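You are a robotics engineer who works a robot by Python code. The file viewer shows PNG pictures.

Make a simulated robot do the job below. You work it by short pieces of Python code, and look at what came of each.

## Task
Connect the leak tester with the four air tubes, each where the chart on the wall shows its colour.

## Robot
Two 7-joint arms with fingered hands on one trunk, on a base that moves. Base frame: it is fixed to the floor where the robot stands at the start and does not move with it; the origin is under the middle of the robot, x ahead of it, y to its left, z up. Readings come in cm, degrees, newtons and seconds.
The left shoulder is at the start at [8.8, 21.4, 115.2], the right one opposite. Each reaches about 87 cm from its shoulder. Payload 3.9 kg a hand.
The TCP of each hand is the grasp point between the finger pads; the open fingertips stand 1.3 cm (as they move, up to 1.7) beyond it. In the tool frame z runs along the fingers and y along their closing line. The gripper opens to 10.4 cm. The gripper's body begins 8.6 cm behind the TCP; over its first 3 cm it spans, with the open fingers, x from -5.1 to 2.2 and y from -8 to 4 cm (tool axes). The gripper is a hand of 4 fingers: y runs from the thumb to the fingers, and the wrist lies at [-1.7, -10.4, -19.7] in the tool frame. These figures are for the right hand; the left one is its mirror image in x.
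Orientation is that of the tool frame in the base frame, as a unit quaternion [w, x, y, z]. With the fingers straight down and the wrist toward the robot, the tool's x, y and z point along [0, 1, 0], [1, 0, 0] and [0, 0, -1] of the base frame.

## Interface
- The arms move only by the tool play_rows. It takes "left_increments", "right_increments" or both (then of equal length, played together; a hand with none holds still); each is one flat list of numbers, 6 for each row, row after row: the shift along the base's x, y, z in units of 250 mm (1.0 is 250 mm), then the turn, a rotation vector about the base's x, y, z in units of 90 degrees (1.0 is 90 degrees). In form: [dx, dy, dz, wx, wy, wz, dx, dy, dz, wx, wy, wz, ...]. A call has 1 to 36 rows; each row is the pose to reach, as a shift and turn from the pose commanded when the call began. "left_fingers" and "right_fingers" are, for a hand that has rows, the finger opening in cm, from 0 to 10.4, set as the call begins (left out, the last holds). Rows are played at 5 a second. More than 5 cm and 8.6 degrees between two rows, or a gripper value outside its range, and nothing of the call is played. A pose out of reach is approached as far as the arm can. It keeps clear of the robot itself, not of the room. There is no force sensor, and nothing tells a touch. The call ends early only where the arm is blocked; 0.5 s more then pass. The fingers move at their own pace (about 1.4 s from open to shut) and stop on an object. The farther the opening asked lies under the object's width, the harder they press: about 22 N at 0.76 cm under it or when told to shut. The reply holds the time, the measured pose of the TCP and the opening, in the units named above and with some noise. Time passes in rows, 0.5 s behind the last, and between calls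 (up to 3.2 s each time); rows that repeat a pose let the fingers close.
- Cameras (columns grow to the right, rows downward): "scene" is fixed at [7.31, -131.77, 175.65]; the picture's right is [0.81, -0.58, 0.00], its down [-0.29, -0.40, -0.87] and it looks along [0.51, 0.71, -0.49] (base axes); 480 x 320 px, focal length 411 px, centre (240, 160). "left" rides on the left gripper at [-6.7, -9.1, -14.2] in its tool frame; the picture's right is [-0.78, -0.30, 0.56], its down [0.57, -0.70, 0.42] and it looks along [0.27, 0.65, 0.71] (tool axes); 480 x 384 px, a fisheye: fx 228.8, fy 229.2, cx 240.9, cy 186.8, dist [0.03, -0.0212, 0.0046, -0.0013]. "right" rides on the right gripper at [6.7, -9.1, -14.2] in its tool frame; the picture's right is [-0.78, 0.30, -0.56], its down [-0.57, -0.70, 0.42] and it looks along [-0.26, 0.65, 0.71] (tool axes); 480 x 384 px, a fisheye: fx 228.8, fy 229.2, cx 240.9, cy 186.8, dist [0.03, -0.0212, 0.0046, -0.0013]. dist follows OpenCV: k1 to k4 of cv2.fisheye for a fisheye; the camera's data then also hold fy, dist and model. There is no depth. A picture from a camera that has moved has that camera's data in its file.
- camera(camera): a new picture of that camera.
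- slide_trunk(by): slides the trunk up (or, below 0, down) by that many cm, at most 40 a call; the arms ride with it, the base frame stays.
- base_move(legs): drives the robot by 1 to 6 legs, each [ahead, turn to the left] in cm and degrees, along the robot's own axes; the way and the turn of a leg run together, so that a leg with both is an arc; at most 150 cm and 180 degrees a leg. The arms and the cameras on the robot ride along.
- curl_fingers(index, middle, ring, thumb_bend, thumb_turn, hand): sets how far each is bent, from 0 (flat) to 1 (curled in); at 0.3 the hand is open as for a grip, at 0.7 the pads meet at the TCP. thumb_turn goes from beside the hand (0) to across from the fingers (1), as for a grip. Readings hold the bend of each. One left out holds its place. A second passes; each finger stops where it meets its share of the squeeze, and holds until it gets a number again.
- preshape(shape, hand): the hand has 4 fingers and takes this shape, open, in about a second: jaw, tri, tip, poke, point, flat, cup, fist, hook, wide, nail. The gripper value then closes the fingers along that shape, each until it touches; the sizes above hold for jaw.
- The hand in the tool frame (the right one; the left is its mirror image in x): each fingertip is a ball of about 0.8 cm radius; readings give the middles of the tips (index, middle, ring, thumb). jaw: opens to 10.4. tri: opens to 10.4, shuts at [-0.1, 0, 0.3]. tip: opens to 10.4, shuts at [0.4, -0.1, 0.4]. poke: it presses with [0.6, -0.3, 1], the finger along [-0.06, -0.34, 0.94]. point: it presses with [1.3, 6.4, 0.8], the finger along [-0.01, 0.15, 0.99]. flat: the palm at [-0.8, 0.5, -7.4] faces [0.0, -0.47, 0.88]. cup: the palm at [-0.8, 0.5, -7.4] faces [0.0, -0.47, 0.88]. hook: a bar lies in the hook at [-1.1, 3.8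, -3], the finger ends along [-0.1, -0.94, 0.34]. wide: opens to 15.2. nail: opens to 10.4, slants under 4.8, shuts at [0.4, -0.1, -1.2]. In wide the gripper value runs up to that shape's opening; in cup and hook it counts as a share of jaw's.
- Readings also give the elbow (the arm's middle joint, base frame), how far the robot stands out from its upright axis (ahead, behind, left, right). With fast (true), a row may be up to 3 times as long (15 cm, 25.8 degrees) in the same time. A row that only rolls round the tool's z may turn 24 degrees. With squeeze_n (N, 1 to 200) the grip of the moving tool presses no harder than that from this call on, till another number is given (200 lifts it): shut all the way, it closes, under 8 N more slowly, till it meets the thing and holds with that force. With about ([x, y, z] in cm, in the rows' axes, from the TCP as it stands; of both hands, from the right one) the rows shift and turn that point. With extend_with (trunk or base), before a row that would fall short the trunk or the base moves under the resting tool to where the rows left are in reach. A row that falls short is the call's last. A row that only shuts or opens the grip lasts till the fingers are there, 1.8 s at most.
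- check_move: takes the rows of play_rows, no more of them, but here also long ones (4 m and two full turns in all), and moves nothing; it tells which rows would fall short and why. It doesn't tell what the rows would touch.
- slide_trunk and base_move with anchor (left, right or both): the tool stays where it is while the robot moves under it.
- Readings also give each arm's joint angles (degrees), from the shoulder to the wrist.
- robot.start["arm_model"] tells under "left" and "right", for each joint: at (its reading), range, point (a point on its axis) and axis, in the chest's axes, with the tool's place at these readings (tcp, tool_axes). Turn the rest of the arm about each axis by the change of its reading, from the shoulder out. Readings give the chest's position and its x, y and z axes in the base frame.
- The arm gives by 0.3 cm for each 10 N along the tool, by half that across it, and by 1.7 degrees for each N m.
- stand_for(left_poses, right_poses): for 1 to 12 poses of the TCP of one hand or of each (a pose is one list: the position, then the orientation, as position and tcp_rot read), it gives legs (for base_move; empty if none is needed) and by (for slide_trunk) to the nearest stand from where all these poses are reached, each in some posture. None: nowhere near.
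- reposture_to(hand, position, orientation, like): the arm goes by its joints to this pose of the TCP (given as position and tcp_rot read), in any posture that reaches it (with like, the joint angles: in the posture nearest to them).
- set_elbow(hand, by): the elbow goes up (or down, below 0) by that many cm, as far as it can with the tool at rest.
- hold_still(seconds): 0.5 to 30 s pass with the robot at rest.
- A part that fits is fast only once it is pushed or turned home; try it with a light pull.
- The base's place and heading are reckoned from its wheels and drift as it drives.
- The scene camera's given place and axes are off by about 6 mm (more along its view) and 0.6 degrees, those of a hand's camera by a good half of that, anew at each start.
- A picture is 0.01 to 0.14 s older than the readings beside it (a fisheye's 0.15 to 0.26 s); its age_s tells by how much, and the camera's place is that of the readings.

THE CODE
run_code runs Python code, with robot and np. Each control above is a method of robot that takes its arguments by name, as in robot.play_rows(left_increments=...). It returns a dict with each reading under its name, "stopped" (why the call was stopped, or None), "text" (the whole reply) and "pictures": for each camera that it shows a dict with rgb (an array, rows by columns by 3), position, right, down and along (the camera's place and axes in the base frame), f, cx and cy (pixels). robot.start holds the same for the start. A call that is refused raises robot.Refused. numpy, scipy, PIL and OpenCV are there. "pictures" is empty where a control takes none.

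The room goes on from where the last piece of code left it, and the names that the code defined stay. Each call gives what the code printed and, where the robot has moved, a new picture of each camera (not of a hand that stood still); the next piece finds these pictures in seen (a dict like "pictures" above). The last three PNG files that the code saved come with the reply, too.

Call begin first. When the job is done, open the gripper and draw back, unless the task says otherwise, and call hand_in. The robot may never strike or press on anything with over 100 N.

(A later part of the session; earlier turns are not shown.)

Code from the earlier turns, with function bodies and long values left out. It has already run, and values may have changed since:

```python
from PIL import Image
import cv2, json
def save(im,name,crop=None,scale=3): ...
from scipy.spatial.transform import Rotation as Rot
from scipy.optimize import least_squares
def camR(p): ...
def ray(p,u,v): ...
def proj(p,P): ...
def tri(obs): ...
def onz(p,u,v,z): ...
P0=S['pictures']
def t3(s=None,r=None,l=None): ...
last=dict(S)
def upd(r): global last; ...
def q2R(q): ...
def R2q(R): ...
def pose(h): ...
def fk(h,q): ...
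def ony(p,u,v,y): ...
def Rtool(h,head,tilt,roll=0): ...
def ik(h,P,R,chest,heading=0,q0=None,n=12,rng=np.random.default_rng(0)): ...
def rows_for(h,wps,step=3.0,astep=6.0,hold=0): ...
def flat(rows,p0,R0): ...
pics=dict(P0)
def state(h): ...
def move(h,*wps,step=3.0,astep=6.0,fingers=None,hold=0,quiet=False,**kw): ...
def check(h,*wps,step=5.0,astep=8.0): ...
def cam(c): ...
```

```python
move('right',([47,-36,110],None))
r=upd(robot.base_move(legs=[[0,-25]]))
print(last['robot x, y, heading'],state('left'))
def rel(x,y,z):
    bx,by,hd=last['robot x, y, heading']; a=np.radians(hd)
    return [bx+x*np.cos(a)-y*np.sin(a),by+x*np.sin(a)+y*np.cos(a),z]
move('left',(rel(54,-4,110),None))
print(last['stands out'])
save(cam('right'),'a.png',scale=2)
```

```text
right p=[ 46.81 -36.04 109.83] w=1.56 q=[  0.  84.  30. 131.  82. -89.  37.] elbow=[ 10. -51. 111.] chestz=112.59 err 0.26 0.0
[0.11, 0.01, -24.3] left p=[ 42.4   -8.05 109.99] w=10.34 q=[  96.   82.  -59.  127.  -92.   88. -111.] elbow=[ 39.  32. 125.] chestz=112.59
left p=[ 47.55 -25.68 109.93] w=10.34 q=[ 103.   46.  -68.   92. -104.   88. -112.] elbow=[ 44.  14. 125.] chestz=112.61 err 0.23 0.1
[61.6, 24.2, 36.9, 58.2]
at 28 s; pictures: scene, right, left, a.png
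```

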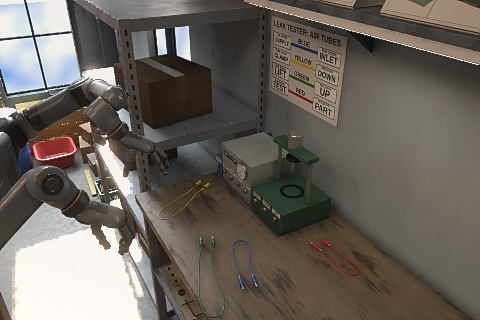

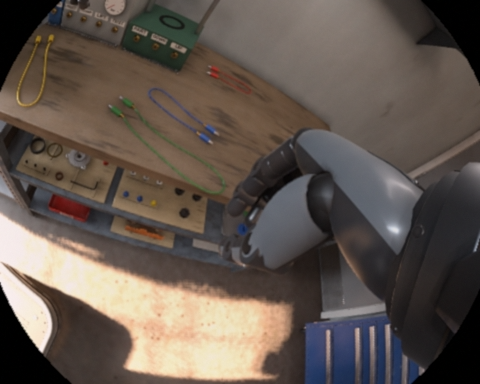

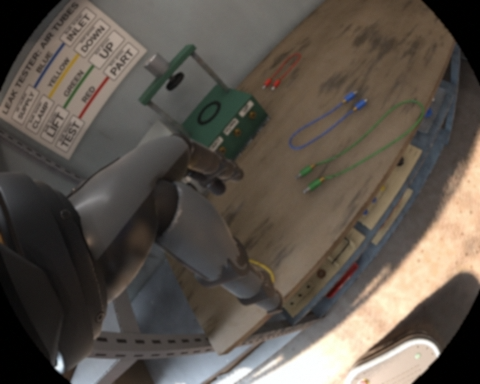

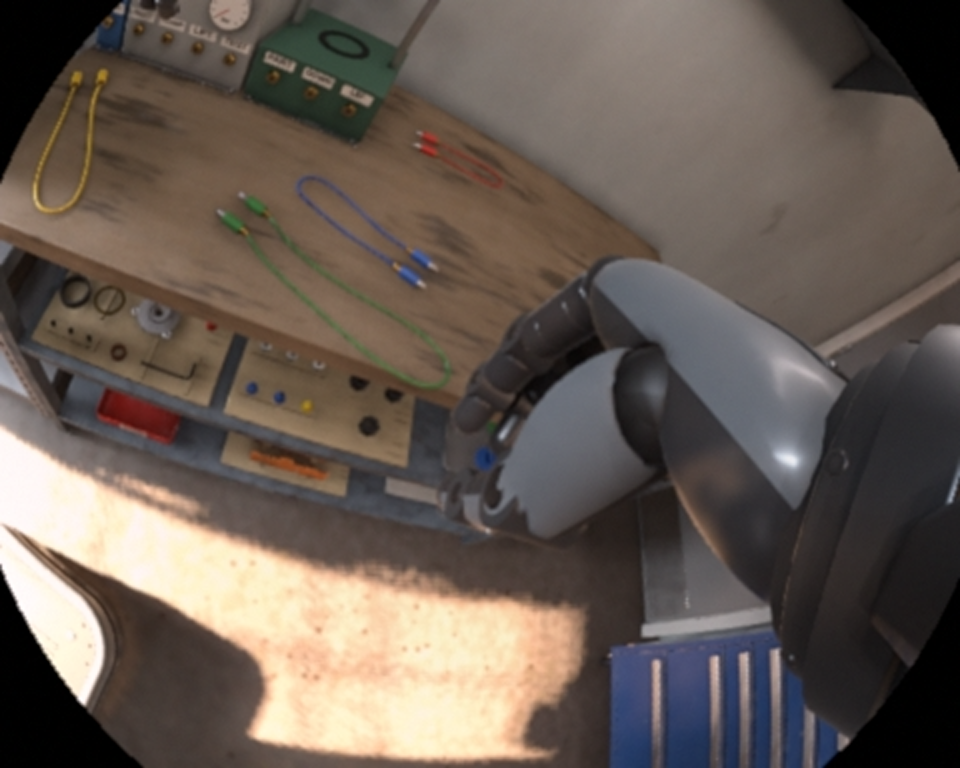

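```python
p=pics['right']
for uv in ((610,652),(612,765),(645,640),(640,490),(655,255)):
    print(uv,onz(p,uv[0]/2,uv[1]/2,0),onz(p,uv[0]/2,uv[1]/2,84))
print(p['position'])
```

```text
(610, 652) [  -0.04 -183.52    0.  ] [ 15.23 -87.9   84.  ]
(612, 765) [ -47.19 -180.92    0.  ] [ -0.01 -87.06  84.  ]
(645, 640) [   1.1  -206.31    0.  ] [ 15.6  -95.27  84.  ]
(640, 490) [  68.57 -216.53    0.  ] [ 37.4  -98.57  84.  ]
(655, 255) [ 259.38 -302.62    0.  ] [  99.07 -126.39   84.  ]
[ 22.52 -42.24 124.11]
at 28 s; pictures: none, as the robot has not moved
```

```python
r=upd(robot.base_move(legs=[[0,-67.6+24.3]]))
print(last['robot x, y, heading'])
bx,by,hd=last['robot x, y, heading']
r=upd(robot.base_move(legs=[[43,0]]))
print(last['robot x, y, heading'])
r=upd(robot.base_move(legs=[[0,-5-last['robot x, y, heading'][2]]]))
print(last['robot x, y, heading'],last['chest position']);print(state('left'));print(state('right'))
```

```text
[0.02, 0.02, -67.1]
[16.62, -39.7, -66.9]
[16.78, -39.84, -5.9] [16.64, -39.69, 112.57]
left p=[ 69.83 -49.51 110.  ] w=10.34 q=[ 103.   46.  -68.   92. -104.   88. -112.] elbow=[ 54. -13. 125.] chestz=112.57
right p=[ 59.42 -80.74 109.64] w=1.56 q=[  0.  83.  31. 131.  82. -89.  37.] elbow=[ 21. -92. 111.] chestz=112.57
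at 36 s; pictures: scene, right, left
```

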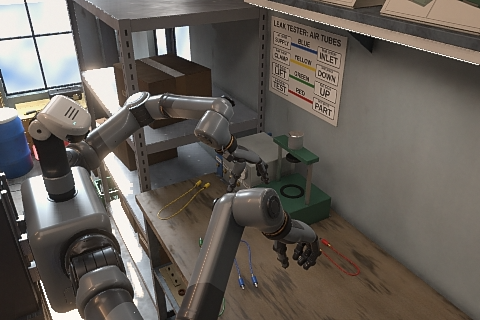

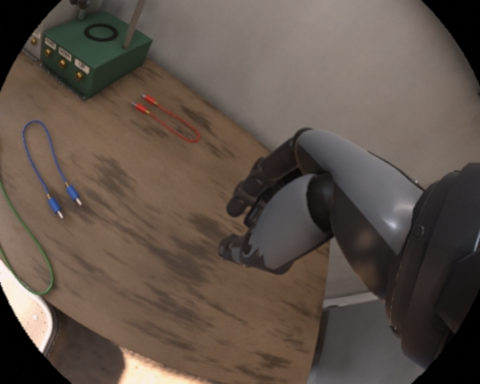

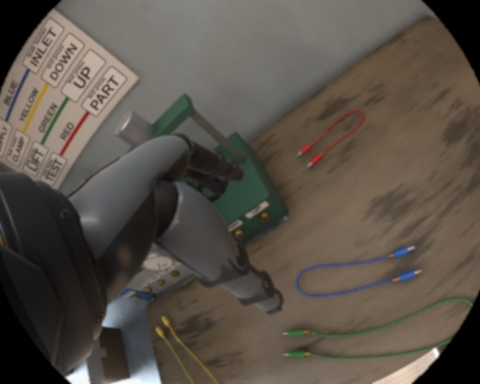

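```python
HD=-5.85
N=np.array([np.cos(np.radians(HD)),np.sin(np.radians(HD)),0]); L=np.array([-N[1],N[0],0]); Z=np.array([0,0,1.])
def B(u,v,z): return u*N+v*L+z*Z
def toB(P): P=np.asarray(P,float); return np.stack([P@N,P@L,P@Z],-1)
def RA(ax,deg): return Rot.from_rotvec(np.array(ax,float)*np.radians(deg)).as_matrix()
def joints(h):
    J=fk(h,last[h+'_joint angles'])[2]; C=np.array(last['chest axes']).T
    return J@C.T+last['chest position']
def shelfgap(h='left'):
    J=joints(h); pts=np.concatenate([np.linspace(J[1],J[3],10),np.linspace(J[3],J[5],10)]); b=toB(pts)
    return np.hypot(np.maximum(55-b[:,0],0),np.maximum(6.5-b[:,1],0)).min()
def smove(h,P,R=None,seg=8,aseg=20,**kw):
    p0,R0=pose(h); P=p0 if P is None else np.array(P,float); R=R0 if R is None else R
    rv=Rot.from_matrix(R@R0.T).as_rotvec()
    n=max(1,int(np.ceil(max(np.linalg.norm(P-p0)/seg,np.degrees(np.linalg.norm(rv))/aseg))))
    g0=shelfgap(h)
    for i in range(1,n+1):
        r=move(h,(p0+(P-p0)*i/n,Rot.from_rotvec(rv*i/n).as_matrix()@R0),quiet=True,**kw); kw.pop('fingers',None)
        g=shelfgap(h)
        if g<9 and g<g0-0.3: print(state(h)); raise RuntimeError('shelf gap %.1f'%g)
        g0=g
    print(state(h),'gap %.1f'%g); return r
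views=[]
def snap(c,wait=0.5):
    if wait: upd(robot.hold_still(seconds=wait))
    p=dict(cam(c))
    if c!='scene': p['tp'],p['tR']=pose(c); 
    p['cam']=c; p['id']=len(views); views.append(p); return p
upd(robot.preshape(shape='tri',hand='left'))
print(shelfgap(),np.array(last['chest axes']))
Rl=RA(L,-30)@Rtool('left',HD-90,0)
smove('left',B(72,-28,100),Rl,fingers=3)
p=snap('left'); save(p,'a.png',scale=3)
smove('left',B(76,-14,95),Rl)
p=snap('left'); save(p,'b.png',scale=3)
```

```text
14.074633625671424 [[ 0.99 -0.11 -0.  ]
 [ 0.11  0.99  0.  ]
 [ 0.   -0.    1.  ]]
left p=[ 69.38 -44.74 106.75] w=5.54 q=[  99.   57.  -69.  110. -114.   83. -103.] elbow=[ 53.  -8. 125.] chestz=112.55
Traceback (most recent call last):
  File "code11", line 33, in <module>
    smove('left',B(72,-28,100),Rl,fingers=3)
    ~~~~~^^^^^^^^^^^^^^^^^^^^^^^^^^^^^^^^^^^
  File "code11", line 21, in smove
    if g<9 and g<g0-0.3: print(state(h)); raise RuntimeError('shelf gap %.1f'%g)
                                          ^^^^^^^^^^^^^^^^^^^^^^^^^^^^^^^^^^^^^^
RuntimeError: shelf gap 8.7
at 38 s; pictures: scene, left
```

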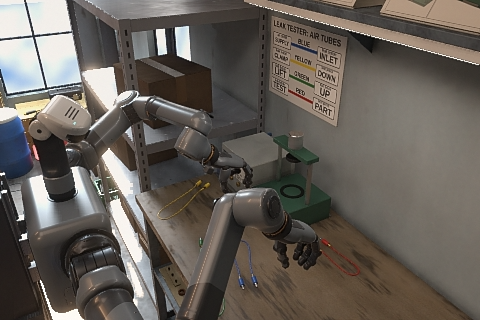

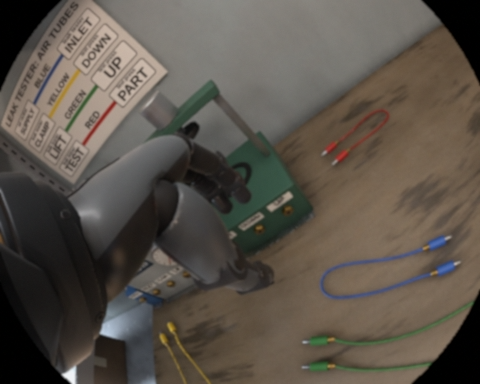

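```python
r=upd(robot.set_elbow(hand='left',by=10)); print(state('left'),shelfgap())
smove('left',B(76,-32,100),Rl,seg=4)
p=snap('left'); save(p,'a.png',scale=3)
```

```text
left p=[ 69.41 -44.79 106.76] w=2.98 q=[ 129.   57. -103.  110.  -99.   64.  -97.] elbow=[ 47. -10. 135.] chestz=112.56 13.407094125875014
left p=[ 72.41 -39.47  99.87] w=2.98 q=[ 123.   59. -111.  126. -140.   68.  -67.] elbow=[ 49.  -9. 132.] chestz=112.56 gap 11.5
at 43 s; pictures: scene, left, a.png
```

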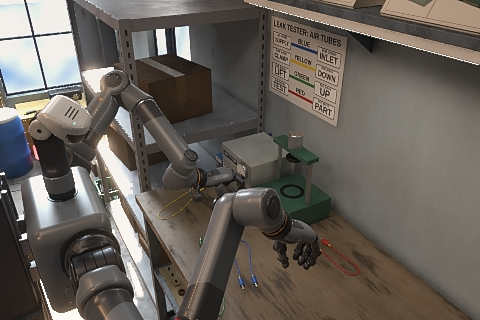

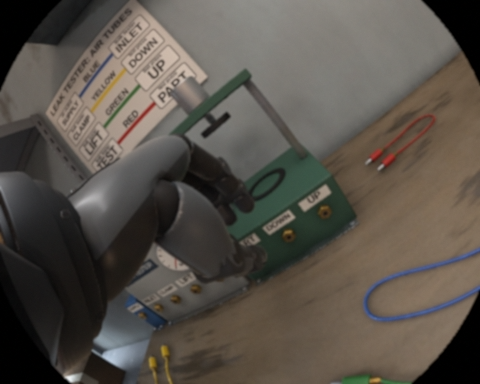

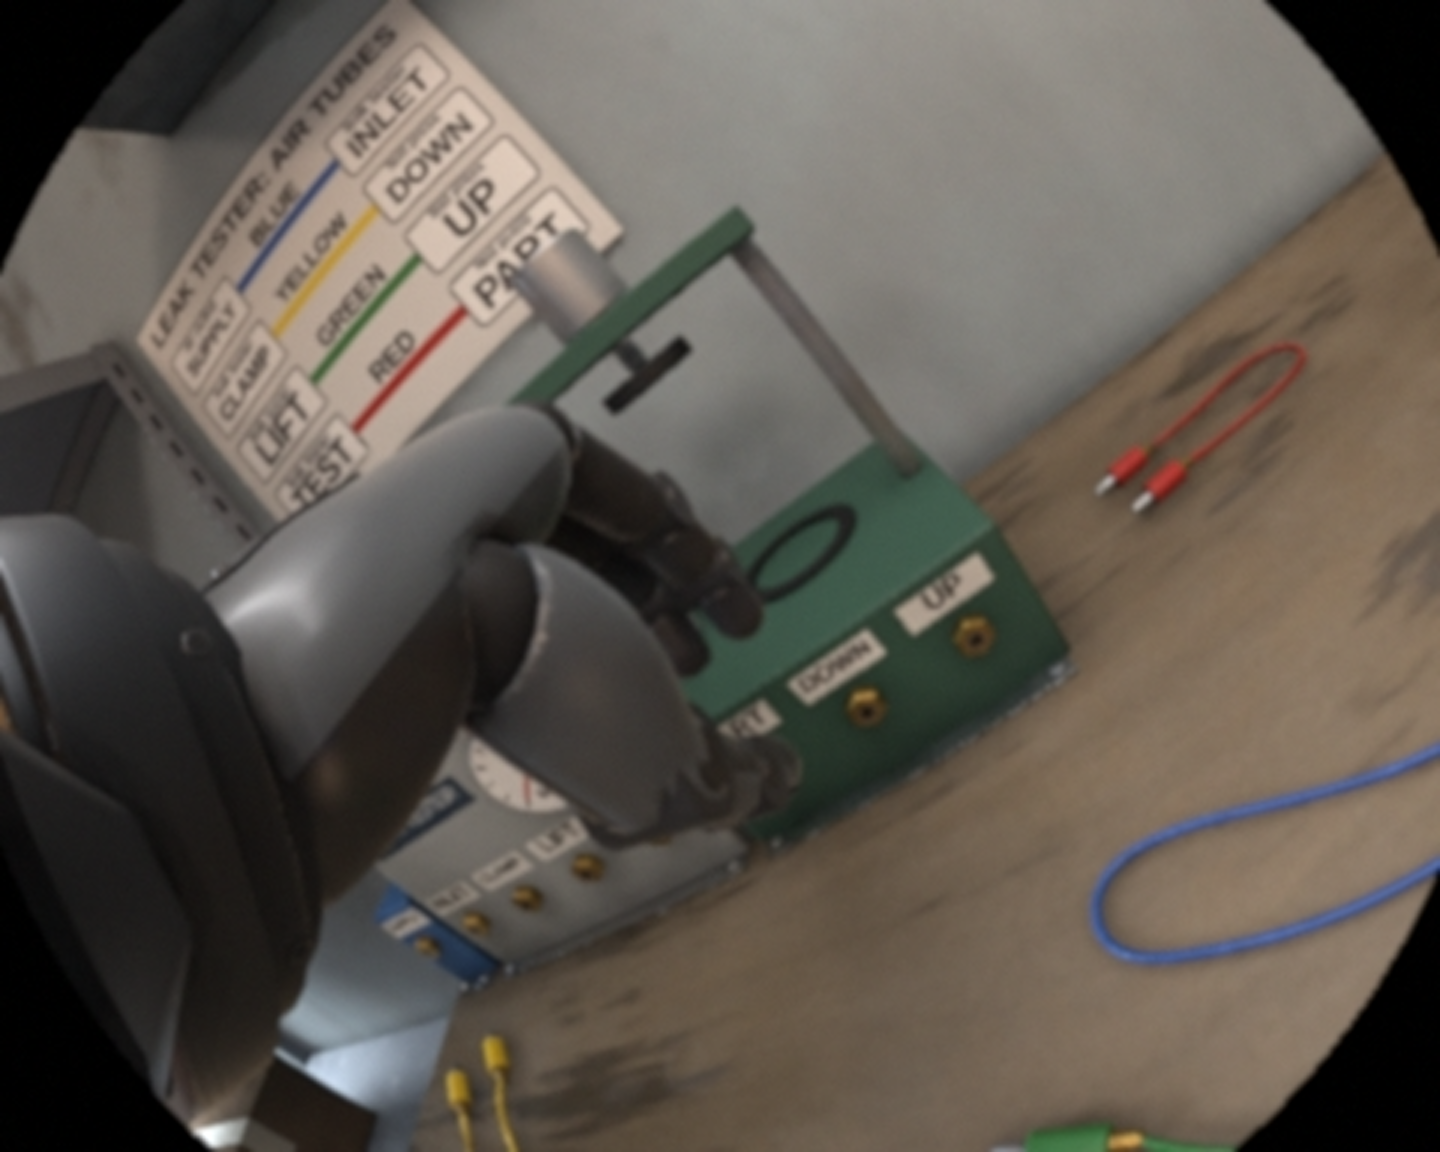

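```python
Ri=Rtool('left',HD,25)
smove('left',B(77,-28,97),Rtool('left',HD-40,20),seg=4,aseg=12)
p=snap('left'); save(p,'a.png',scale=3)
smove('left',B(77,-15,94),Ri,seg=4,aseg=12)
p=snap('left'); save(p,'b.png',scale=3)
```

```text
left p=[ 73.79 -35.78  96.99] w=2.98 q=[ 113.   60. -103.  110. -109.   75.  -48.] elbow=[ 51.  -7. 129.] chestz=112.68 gap 9.2
left p=[ 74.11 -32.46  96.35] w=2.98 q=[ 113.   62. -106.  110. -109.   79.  -40.] elbow=[ 50.  -7. 128.] chestz=112.55
Traceback (most recent call last):
  File "code13", line 5, in <module>
    smove('left',B(77,-15,94),Ri,seg=4,aseg=12)
    ~~~~~^^^^^^^^^^^^^^^^^^^^^^^^^^^^^^^^^^^^^^
  File "code11", line 21, in smove
    if g<9 and g<g0-0.3: print(state(h)); raise RuntimeError('shelf gap %.1f'%g)
                                          ^^^^^^^^^^^^^^^^^^^^^^^^^^^^^^^^^^^^^^
RuntimeError: shelf gap 8.9
at 48 s; pictures: scene, left, a.png
```

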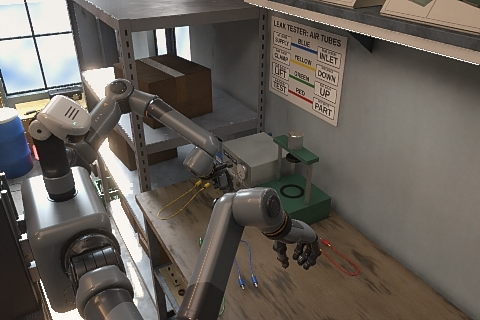

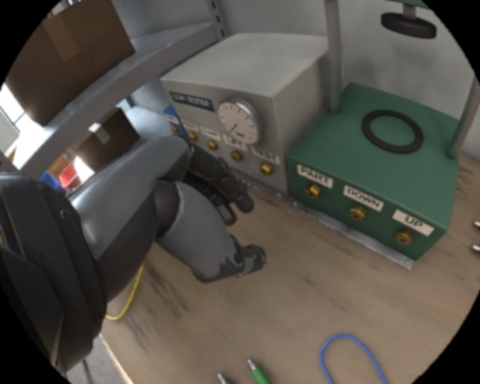

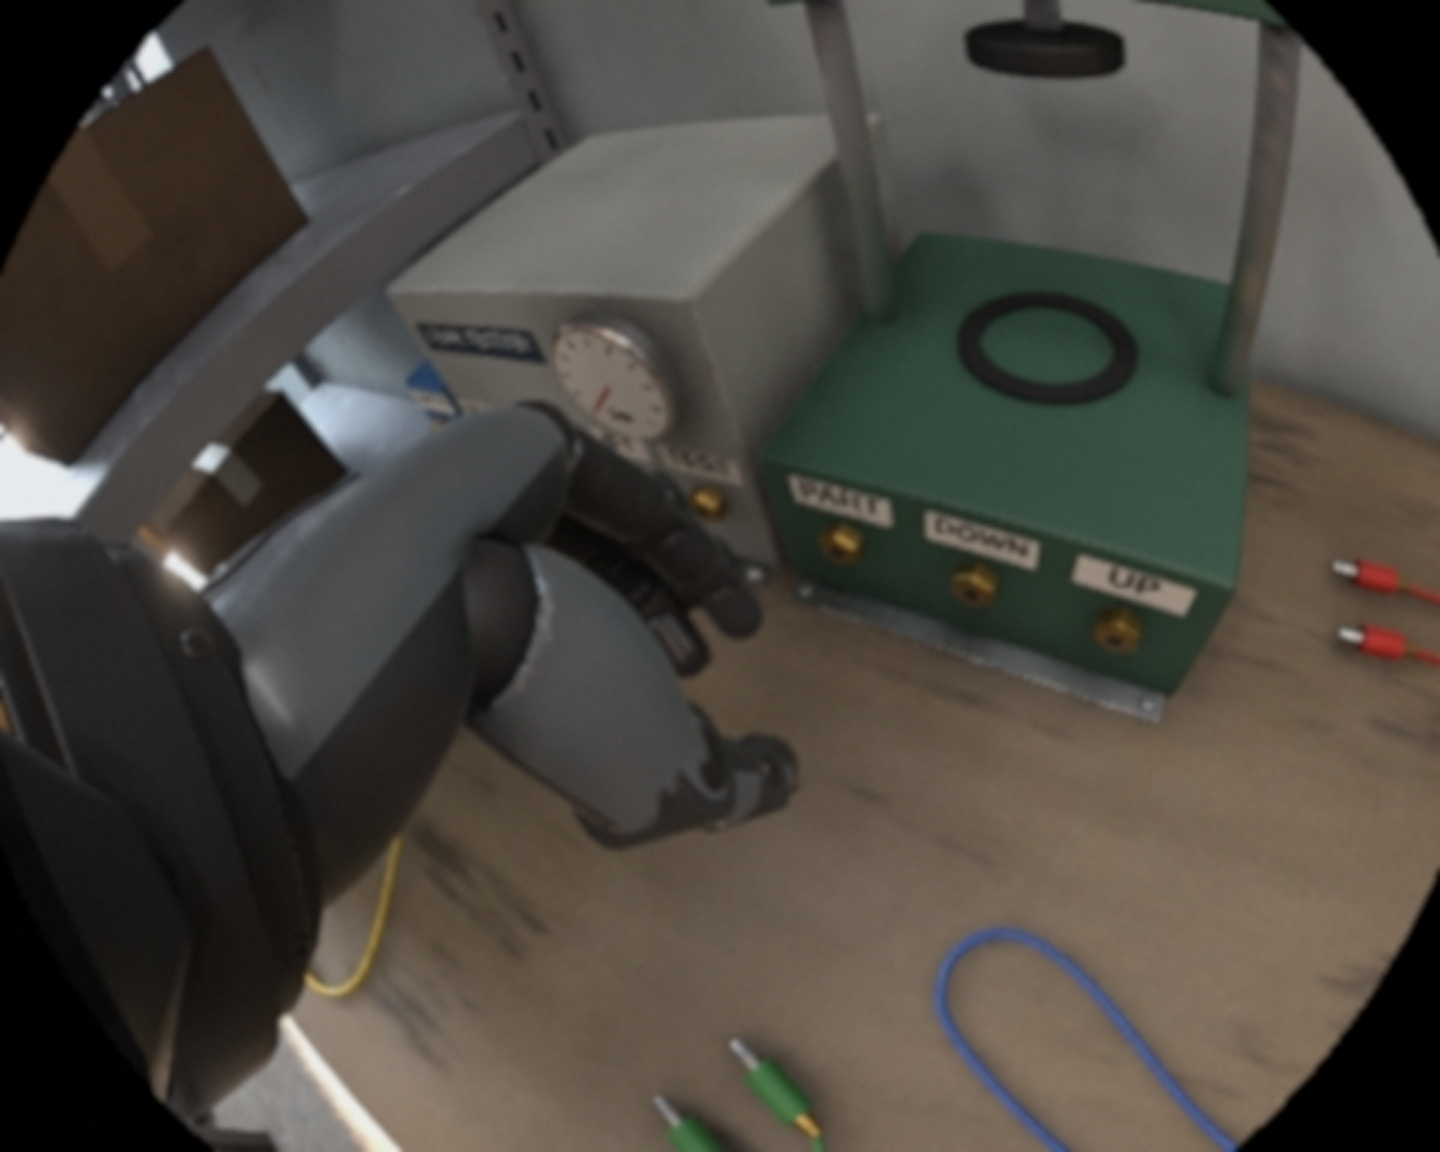

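```python
def smove(h,P,R=None,seg=5,aseg=15,**kw):
    p0,R0=pose(h); P=p0 if P is None else np.array(P,float); R=R0 if R is None else R
    rv=Rot.from_matrix(R@R0.T).as_rotvec()
    n=max(1,int(np.ceil(max(np.linalg.norm(P-p0)/seg,np.degrees(np.linalg.norm(rv))/aseg))))
    for i in range(1,n+1):
        g0=shelfgap(h)
        if g0<11:
            upd(robot.set_elbow(hand=h,by=5)); g0=shelfgap(h)
        r=move(h,(p0+(P-p0)*i/n,Rot.from_rotvec(rv*i/n).as_matrix()@R0),quiet=True,**kw); kw.pop('fingers',None)
        g=shelfgap(h)
        if g<8 and g<g0-0.3: print(state(h)); raise RuntimeError('shelf gap %.1f'%g)
    print(state(h),'gap %.1f'%g); return r
smove('left',B(78,-17,94),Ri)
p=snap('left'); save(p,'a.png',scale=3)
smove('left',B(78,-3,93),Ri)
p=snap('left'); save(p,'b.png',scale=3)
```

```text
left p=[ 75.72 -25.    93.93] w=2.98 q=[ 122.   54. -125.  102.  -97.   79.  -17.] elbow=[ 50. -11. 131.] chestz=112.56 gap 12.3
left p=[ 77.1  -11.15  93.16] w=2.98 q=[ 126.   71. -139.  105. -106.   69.  -27.] elbow=[ 46.  -2. 131.] chestz=112.64 gap 9.0
at 56 s; pictures: scene, left, a.png, b.png
```

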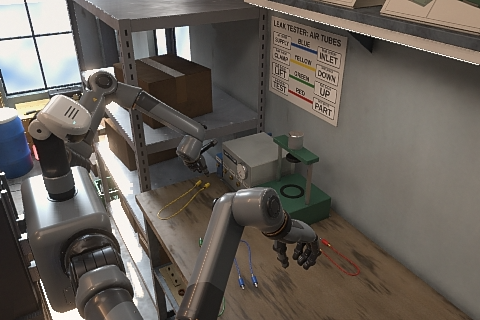

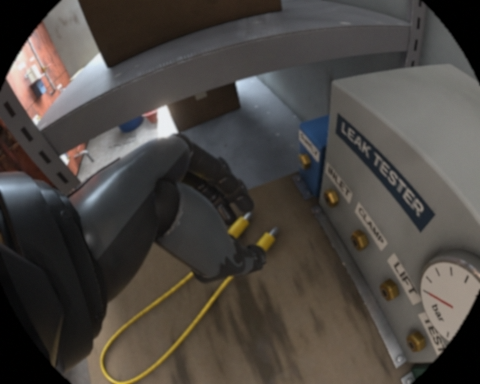

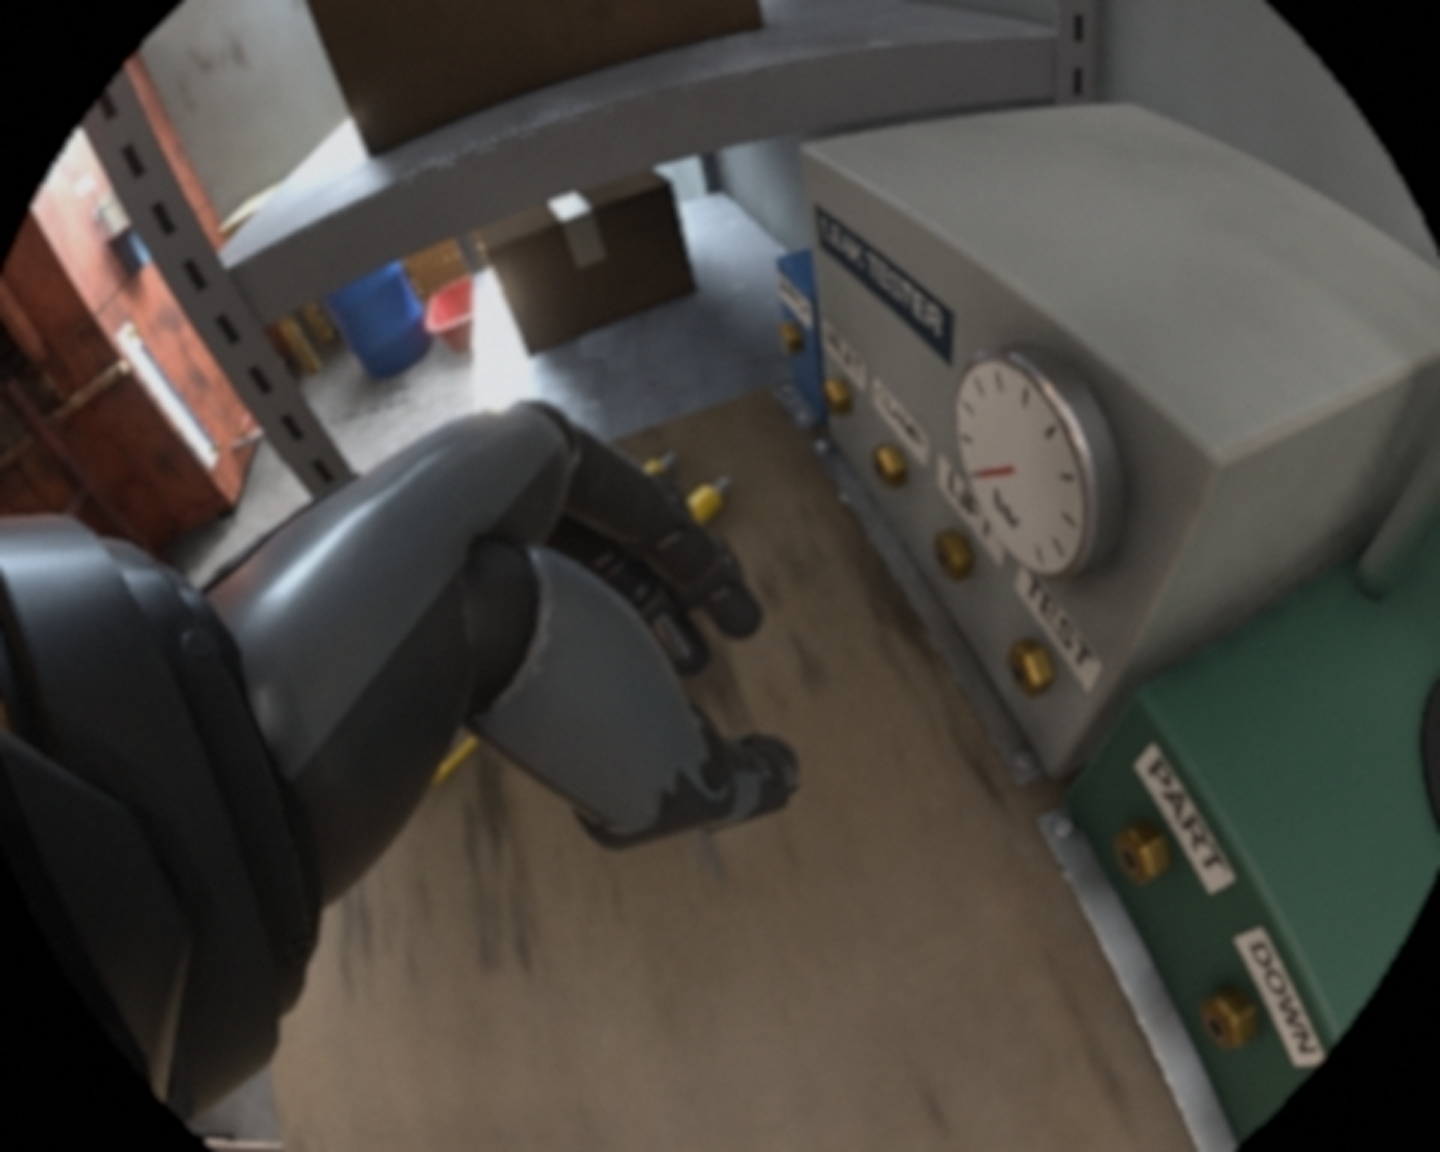

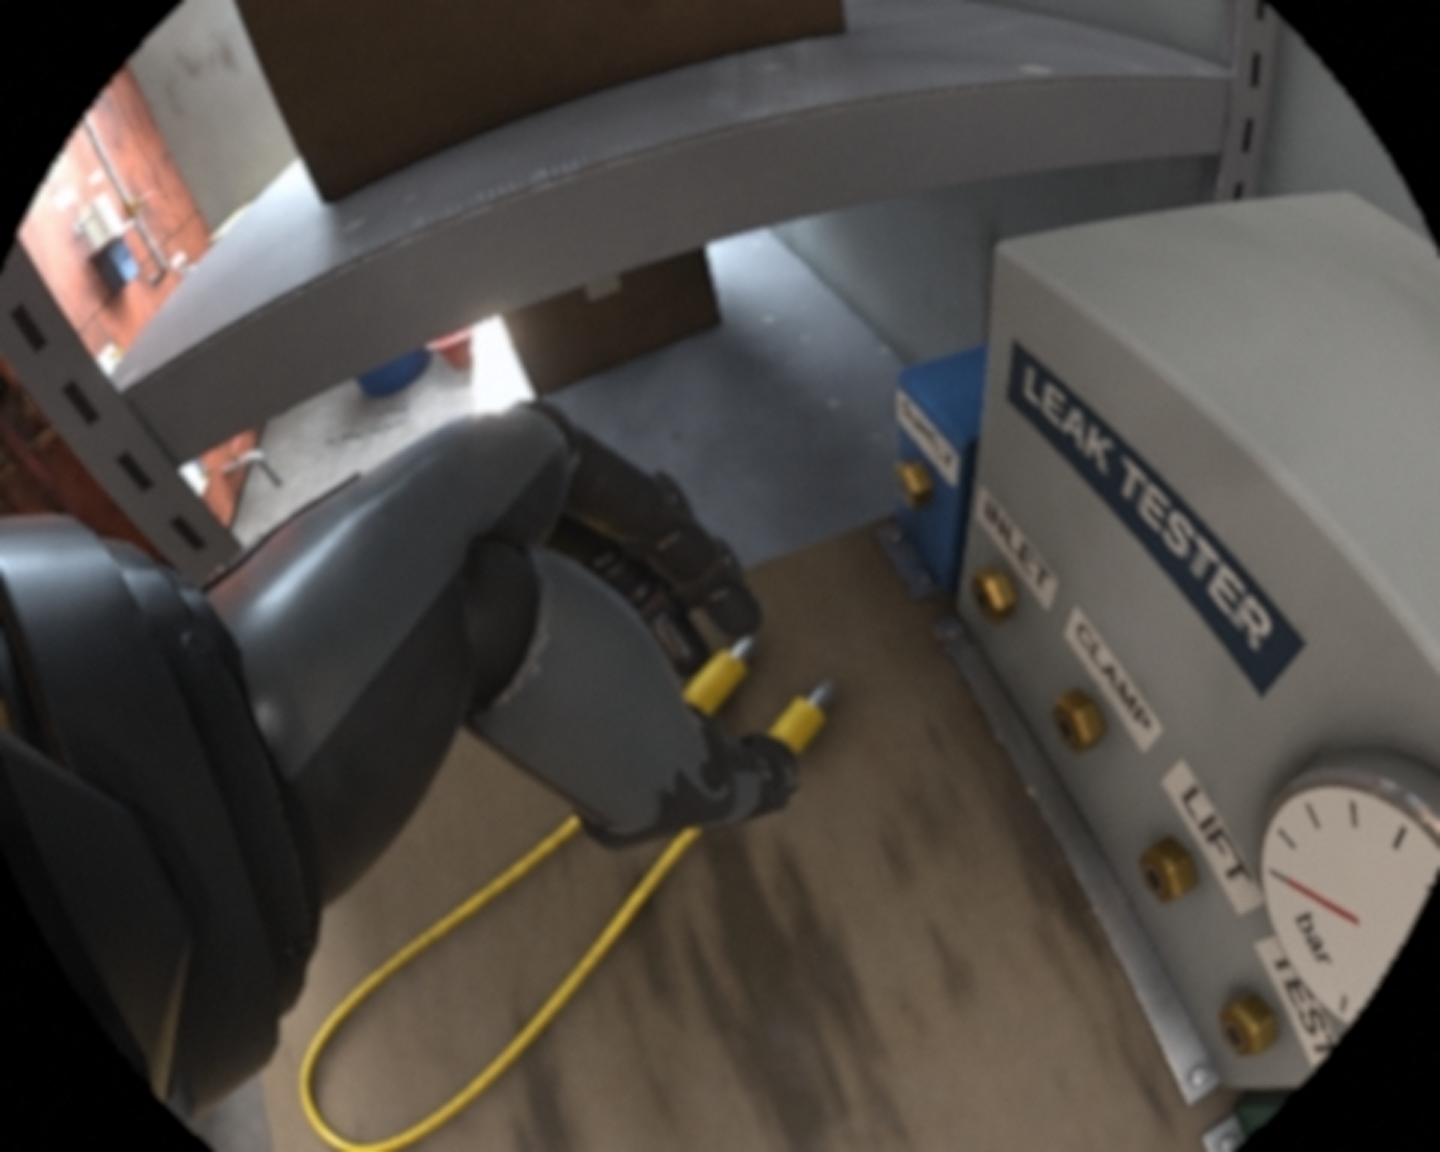

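```python
smove('left',B(79,-9,92),Rtool('left',HD,45))
p=snap('left'); save(p,'a.png',scale=2)
smove('left',B(79,-20,91),Rtool('left',HD-25,45))
p=snap('left'); save(p,'b.png',scale=2)
smove('left',B(77,-30,92),Rtool('left',HD,15))
p=snap('left'); save(p,'c.png',scale=2)
for i in range(4):
    upd(robot.hold_still(seconds=.5)); q=cam('left'); print(q['position'],q['along']*100,last['left_position'],last['left_tcp_rot'],last['chest position'])
print(len(views))
```

```text
left p=[ 77.75 -16.88  92.05] w=2.98 q=[ 121.   62. -135.  113. -124.   72.    8.] elbow=[ 49.  -6. 130.] chestz=112.58 gap 9.6
left p=[ 76.36 -28.07  91.  ] w=2.98 q=[ 129.   47. -140.  118. -130.   58.   14.] elbow=[ 50. -14. 134.] chestz=112.41 gap 15.9
left p=[ 73.62 -37.71  91.97] w=2.98 q=[ 118.   32. -119.   83.  -81.   86.  -22.] elbow=[ 53. -21. 128.] chestz=112.41 gap 22.0
[ 75.57 -47.06 107.44] [ -0.34  65.57 -75.5 ] [73.69, -37.53, 92.01] [0.13, 0.052, 0.99, -0.005] [16.58, -39.66, 112.41]
[ 75.58 -47.05 107.44] [ -0.35  65.57 -75.5 ] [73.69, -37.53, 92.01] [0.13, 0.052, 0.99, -0.005] [16.58, -39.65, 112.41]
[ 75.57 -47.05 107.43] [ -0.35  65.57 -75.5 ] [73.69, -37.53, 92.0] [0.13, 0.052, 0.99, -0.005] [16.57, -39.65, 112.41]
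[ 75.57 -47.06 107.43] [ -0.34  65.57 -75.5 ] [73.69, -37.53, 92.0] [0.13, 0.052, 0.99, -0.005] [16.57, -39.65, 112.41]
7
at 71 s; pictures: scene, left, a.png, b.png, c.png
```

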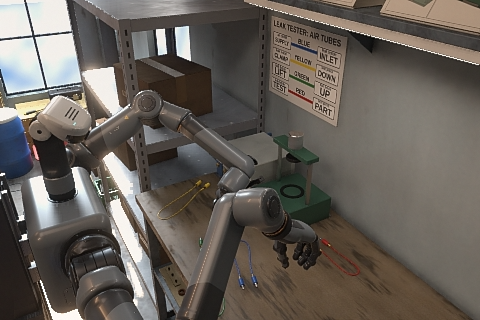

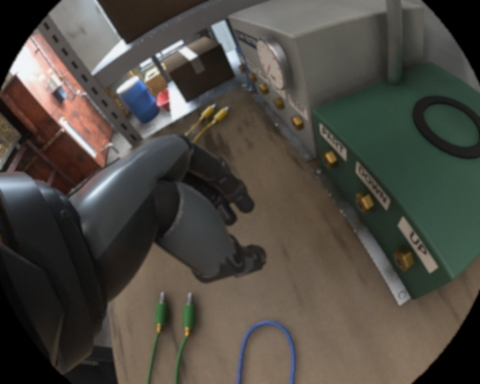

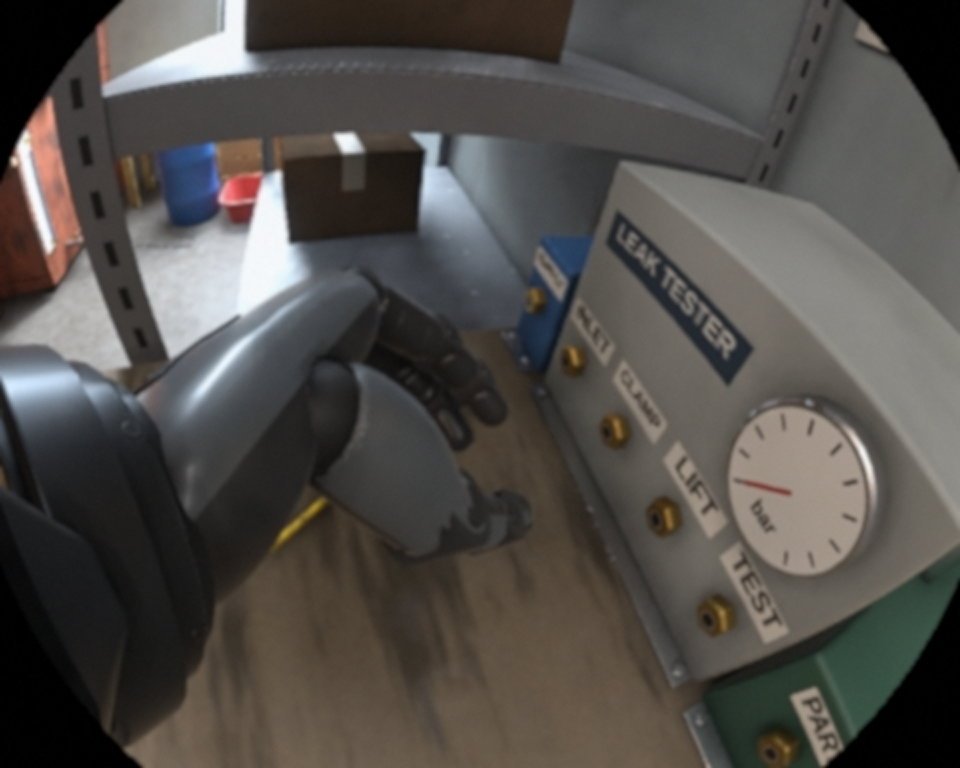

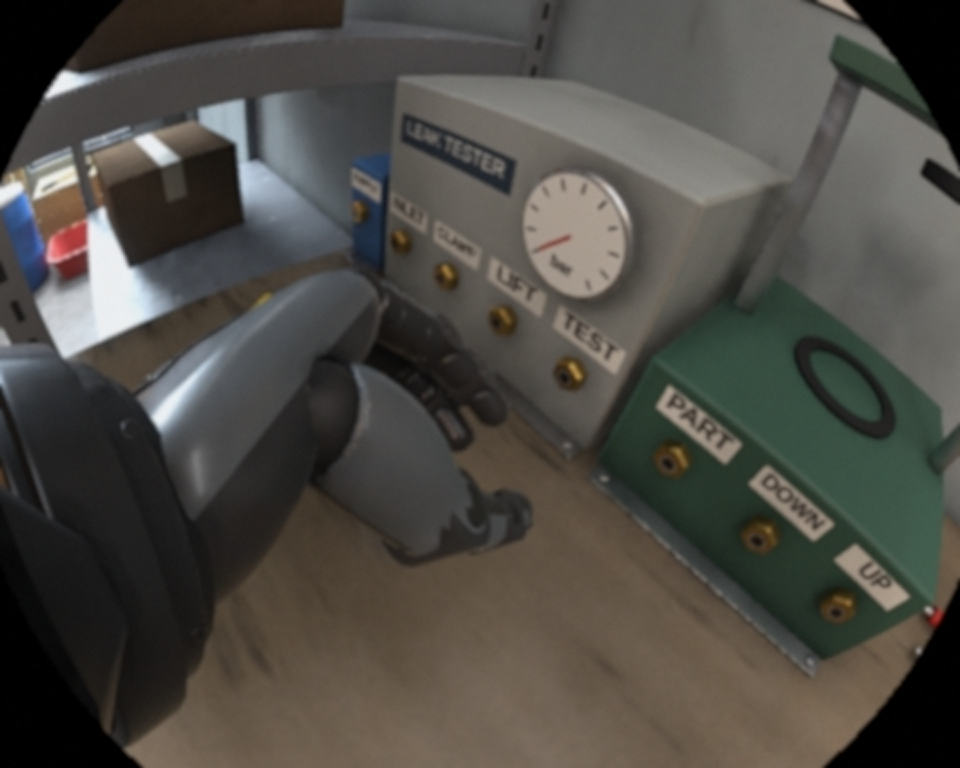

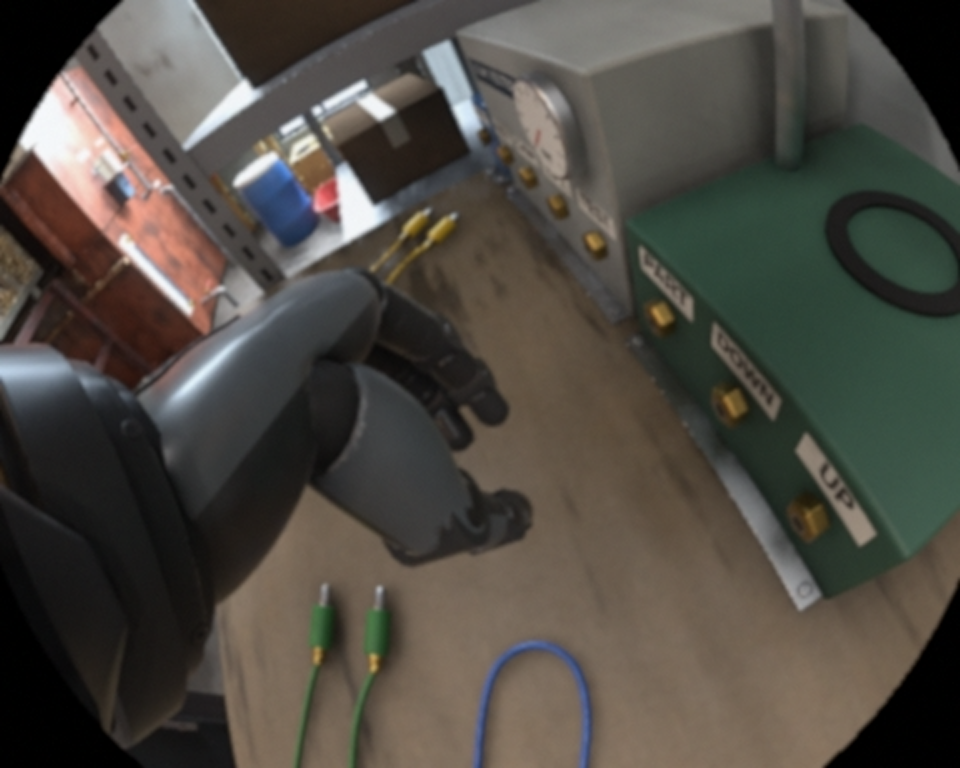

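```python
from PIL import ImageDraw
def rect(p,O,A,Bv,w,h,res,rgb=None):
    # O: top-left 3D, A: right dir, Bv: down dir, w,h in cm, res px/cm
    xs=(np.arange(int(w*res))+.5)/res; ys=(np.arange(int(h*res))+.5)/res
    Pw=O+xs[None,:,None]*A+ys[:,None,None]*Bv
    uv=proj(p,Pw).astype(np.float32)
    return cv2.remap(p['rgb'] if rgb is None else rgb,uv[...,0],uv[...,1],cv2.INTER_CUBIC)
def panel(p,u,v0=9,v1=-44,z0=95,z1=87,res=25):
    return rect(p,B(u,v0,z0),-L,-Z,v0-v1,z0-z1,res)
Image.fromarray(np.concatenate([panel(p,87.8,z0=94,z1=87.5) for p in views],0)).save('a.png')
```

```text
at 71 s; pictures: a.png
```

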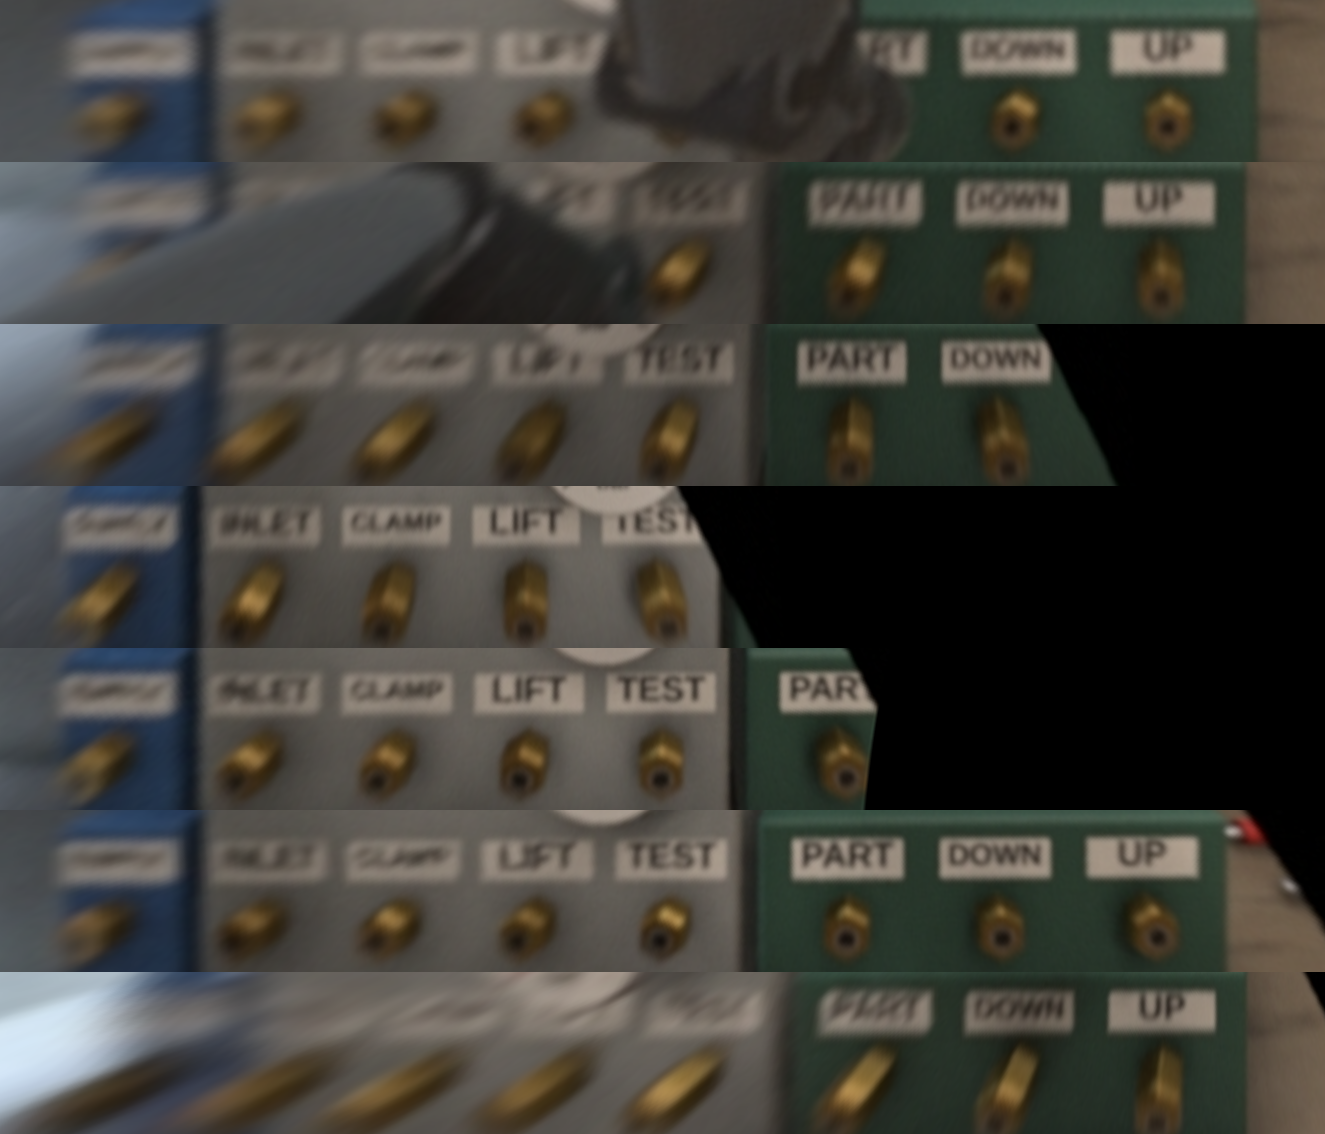

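```python
CAL={'left':np.zeros(6),'right':np.zeros(6),'scene':np.zeros(6)}
def cal(p,c=None,d=None):
    c=CAL[p['cam']] if c is None else c
    if d is not None: c=c+d
    R=camR(p); R2=R@Rot.from_rotvec(np.radians(c[3:])).as_matrix()
    q=dict(p); q['position']=np.array(p['position'])+R@c[:3]; q['right'],q['down'],q['along']=R2.T
    return q
def gray(im): return cv2.cvtColor(im,cv2.COLOR_RGB2GRAY).astype(np.float32)
def patch(p,X,A,Bv,w,h,res=20): return rect(p,X-A*w/2-Bv*h/2,A,Bv,w,h,res)
def quality(p,X,A,Bv):
    u0=proj(p,X); J=np.stack([proj(p,X+A*.1)-u0,proj(p,X+Bv*.1)-u0],1)*10
    if not(8<u0[0]<472 and 8<u0[1]<376) or np.hypot(u0[0]-240,u0[1]-187)>262: return 0
    if np.cross(Bv,A)@(p['position']-X)<0: return 0
    return np.linalg.svd(J)[1][-1]
def match(tpl,p,X,A,Bv,w,h,m=0.9,res=20):
    im=gray(patch(p,X,A,Bv,w+2*m,h+2*m,res))
    im=cv2.GaussianBlur(im,(0,0),1.5)
    r=cv2.matchTemplate(im,tpl,cv2.TM_CCOEFF_NORMED); _,s,_,(i,j)=cv2.minMaxLoc(r)
    if not(0<i<r.shape[1]-1 and 0<j<r.shape[0]-1): return None,0
    di=.5*(r[j,i-1]-r[j,i+1])/(r[j,i-1]-2*r[j,i]+r[j,i+1]); dj=.5*(r[j-1,i]-r[j+1,i])/(r[j-1,i]-2*r[j,i]+r[j+1,i])
    dx=(i+di+tpl.shape[1]/2)/res-(w+2*m)/2; dy=(j+dj+tpl.shape[0]/2)/res-(h+2*m)/2
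    return proj(p,X+A*dx+Bv*dy),s
names=['SUPPLY','INLET','CLAMP','LIFT','TEST','PART','DOWN','UP']
F={}
for n,px in zip(names,[118,266,397,529,661,848,995,1142]):
    F[n]=dict(X=B(87.8,9-px/25,92.15),A=-L,Bv=-Z,w=5.0,h=2.2,ref=5 if px>800 else 4)
def onu(p,u_,v_,u):
    o,d=ray(p,u_,v_); return o+d*(u-o@N)/(d@N)
F['logo']=dict(X=onu(views[4],677/2,295/2,87.8),A=-L,Bv=-Z,w=11,h=3,ref=4)
F['gauge']=dict(X=onu(views[4],800/2,487/2,86.8),A=-L,Bv=-Z,w=4.6,h=4.6,ref=4)
F['ring']=dict(X=onz(views[1],1047/3,347/3,93.8),A=-L,Bv=-N,w=8,h=8,ref=1)
for n,f in F.items():
    f['tpl']=cv2.GaussianBlur(gray(patch(cal(views[f['ref']]),f['X'],f['A'],f['Bv'],f['w'],f['h'])),(0,0),1.5)
DV={}
def observe(p,d=None,thr=0.85,m=0.9,qmin=3.0):
    q=cal(p,d=d); o={}
    for n,f in F.items():
        ql=quality(q,f['X'],f['A'],f['Bv'])
        if ql<qmin: continue
        uv,s=match(f['tpl'],q,f['X'],f['A'],f['Bv'],f['w'],f['h'],m)
        if s>thr: o[n]=uv
    return o
def BA(ids,cams=('left',),retpl=True,sp=0.06,sa=0.08):
    obs={i:observe(views[i],DV.get(i)) for i in ids}
    fn=list(F); 
    x0=np.concatenate([np.concatenate([CAL[c] for c in cams]),np.concatenate([F[n]['X'] for n in fn]),np.concatenate([DV.get(i,np.zeros(6)) for i in ids])])
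    nc=6*len(cams); nf=3*len(fn); X0=x0[nc:nc+nf].copy()
    def res(x,raw=False):
        C={c:x[6*k:6*k+6] for k,c in enumerate(cams)}; X=dict(zip(fn,x[nc:nc+nf].reshape(-1,3))); D=x[nc+nf:].reshape(-1,6); r=[]
        for k,i in enumerate(ids):
            if not obs[i]: continue
            q=cal(views[i],C.get(views[i]['cam']),D[k])
            r.append((proj(q,np.array([X[n] for n in obs[i]]))-np.array(list(obs[i].values()))).ravel())
        r=np.concatenate(r)
        if raw: return r
        return np.concatenate([r/0.25,(D/([sp]*3+[sa]*3)).ravel(),x[:nc]/0.4,(x[nc:nc+nf]-X0)/3])
    s=least_squares(res,x0,loss='soft_l1'); x=s.x
    for k,c in enumerate(cams): CAL[c]=x[6*k:6*k+6]
    for n,X in zip(fn,x[nc:nc+nf].reshape(-1,3)): F[n]['X']=X
    for i,d in zip(ids,x[nc+nf:].reshape(-1,6)): DV[i]=d
    if retpl:
        for n,f in F.items(): f['tpl']=cv2.GaussianBlur(gray(patch(cal(views[f['ref']],d=DV.get(f['ref'])),f['X'],f['A'],f['Bv'],f['w'],f['h'])),(0,0),1.5)
    r=res(x,True); print('rms',np.sqrt((r**2).mean()),len(r)//2,{c:CAL[c] for c in cams})
    return obs
for it in range(3): obs=BA(list(range(7)))
for i in range(7): print(i,DV[i],list(obs[i]))
for n in F: print(n,toB(F[n]['X']))
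Image.fromarray(np.concatenate([panel(cal(p,d=DV[p['id']]),toB(F['TEST']['X'])[0]-1.0,z0=94,z1=87.5) for p in views],0)).save('a.png')
```

```text
rms 0.06944087445107906 30 {'left': array([-0.  ,  0.02, -0.28, -0.14, -0.02,  0.32])}
rms 0.06538444109536112 36 {'left': array([-0.05,  0.15, -0.24, -0.05,  0.08,  0.22])}
rms 0.07260369360533533 37 {'left': array([-0.09,  0.12, -0.26, -0.09,  0.17,  0.28])}
0 [-0.    0.01 -0.   -0.01  0.   -0.01] ['CLAMP', 'DOWN', 'UP']
1 [-0.01 -0.   -0.01 -0.    0.   -0.01] ['PART', 'DOWN', 'UP', 'ring']
2 [-0.   -0.06  0.04  0.   -0.01 -0.03] ['TEST', 'PART', 'DOWN', 'logo']
3 [-0.01 -0.04  0.02  0.02 -0.    0.  ] ['SUPPLY', 'INLET', 'CLAMP', 'LIFT', 'logo']
4 [-0.02  0.12 -0.04 -0.03 -0.01  0.03] ['SUPPLY', 'INLET', 'CLAMP', 'LIFT', 'TEST', 'logo', 'gauge']
5 [ 0.07  0.14  0.   -0.02  0.01  0.08] ['INLET', 'CLAMP', 'LIFT', 'TEST', 'PART', 'DOWN', 'UP', 'logo', 'gauge', 'ring']
6 [-0.01 -0.05 -0.02  0.03  0.01 -0.03] ['PART', 'DOWN', 'UP', 'ring']
SUPPLY [88.42  5.1  91.33]
INLET [88.38 -1.24 91.33]
CLAMP [88.36 -6.73 91.37]
LIFT [ 88.35 -12.29  91.3 ]
TEST [ 88.39 -17.85  91.23]
PART [ 88.42 -25.29  91.42]
DOWN [ 88.4  -31.41  91.37]
UP [ 88.37 -37.6   91.35]
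logo [88.37 -5.86 97.42]
gauge [ 87.2  -15.78  97.18]
ring [ 99.21 -31.59  92.89]
at 71 s; pictures: a.png
```

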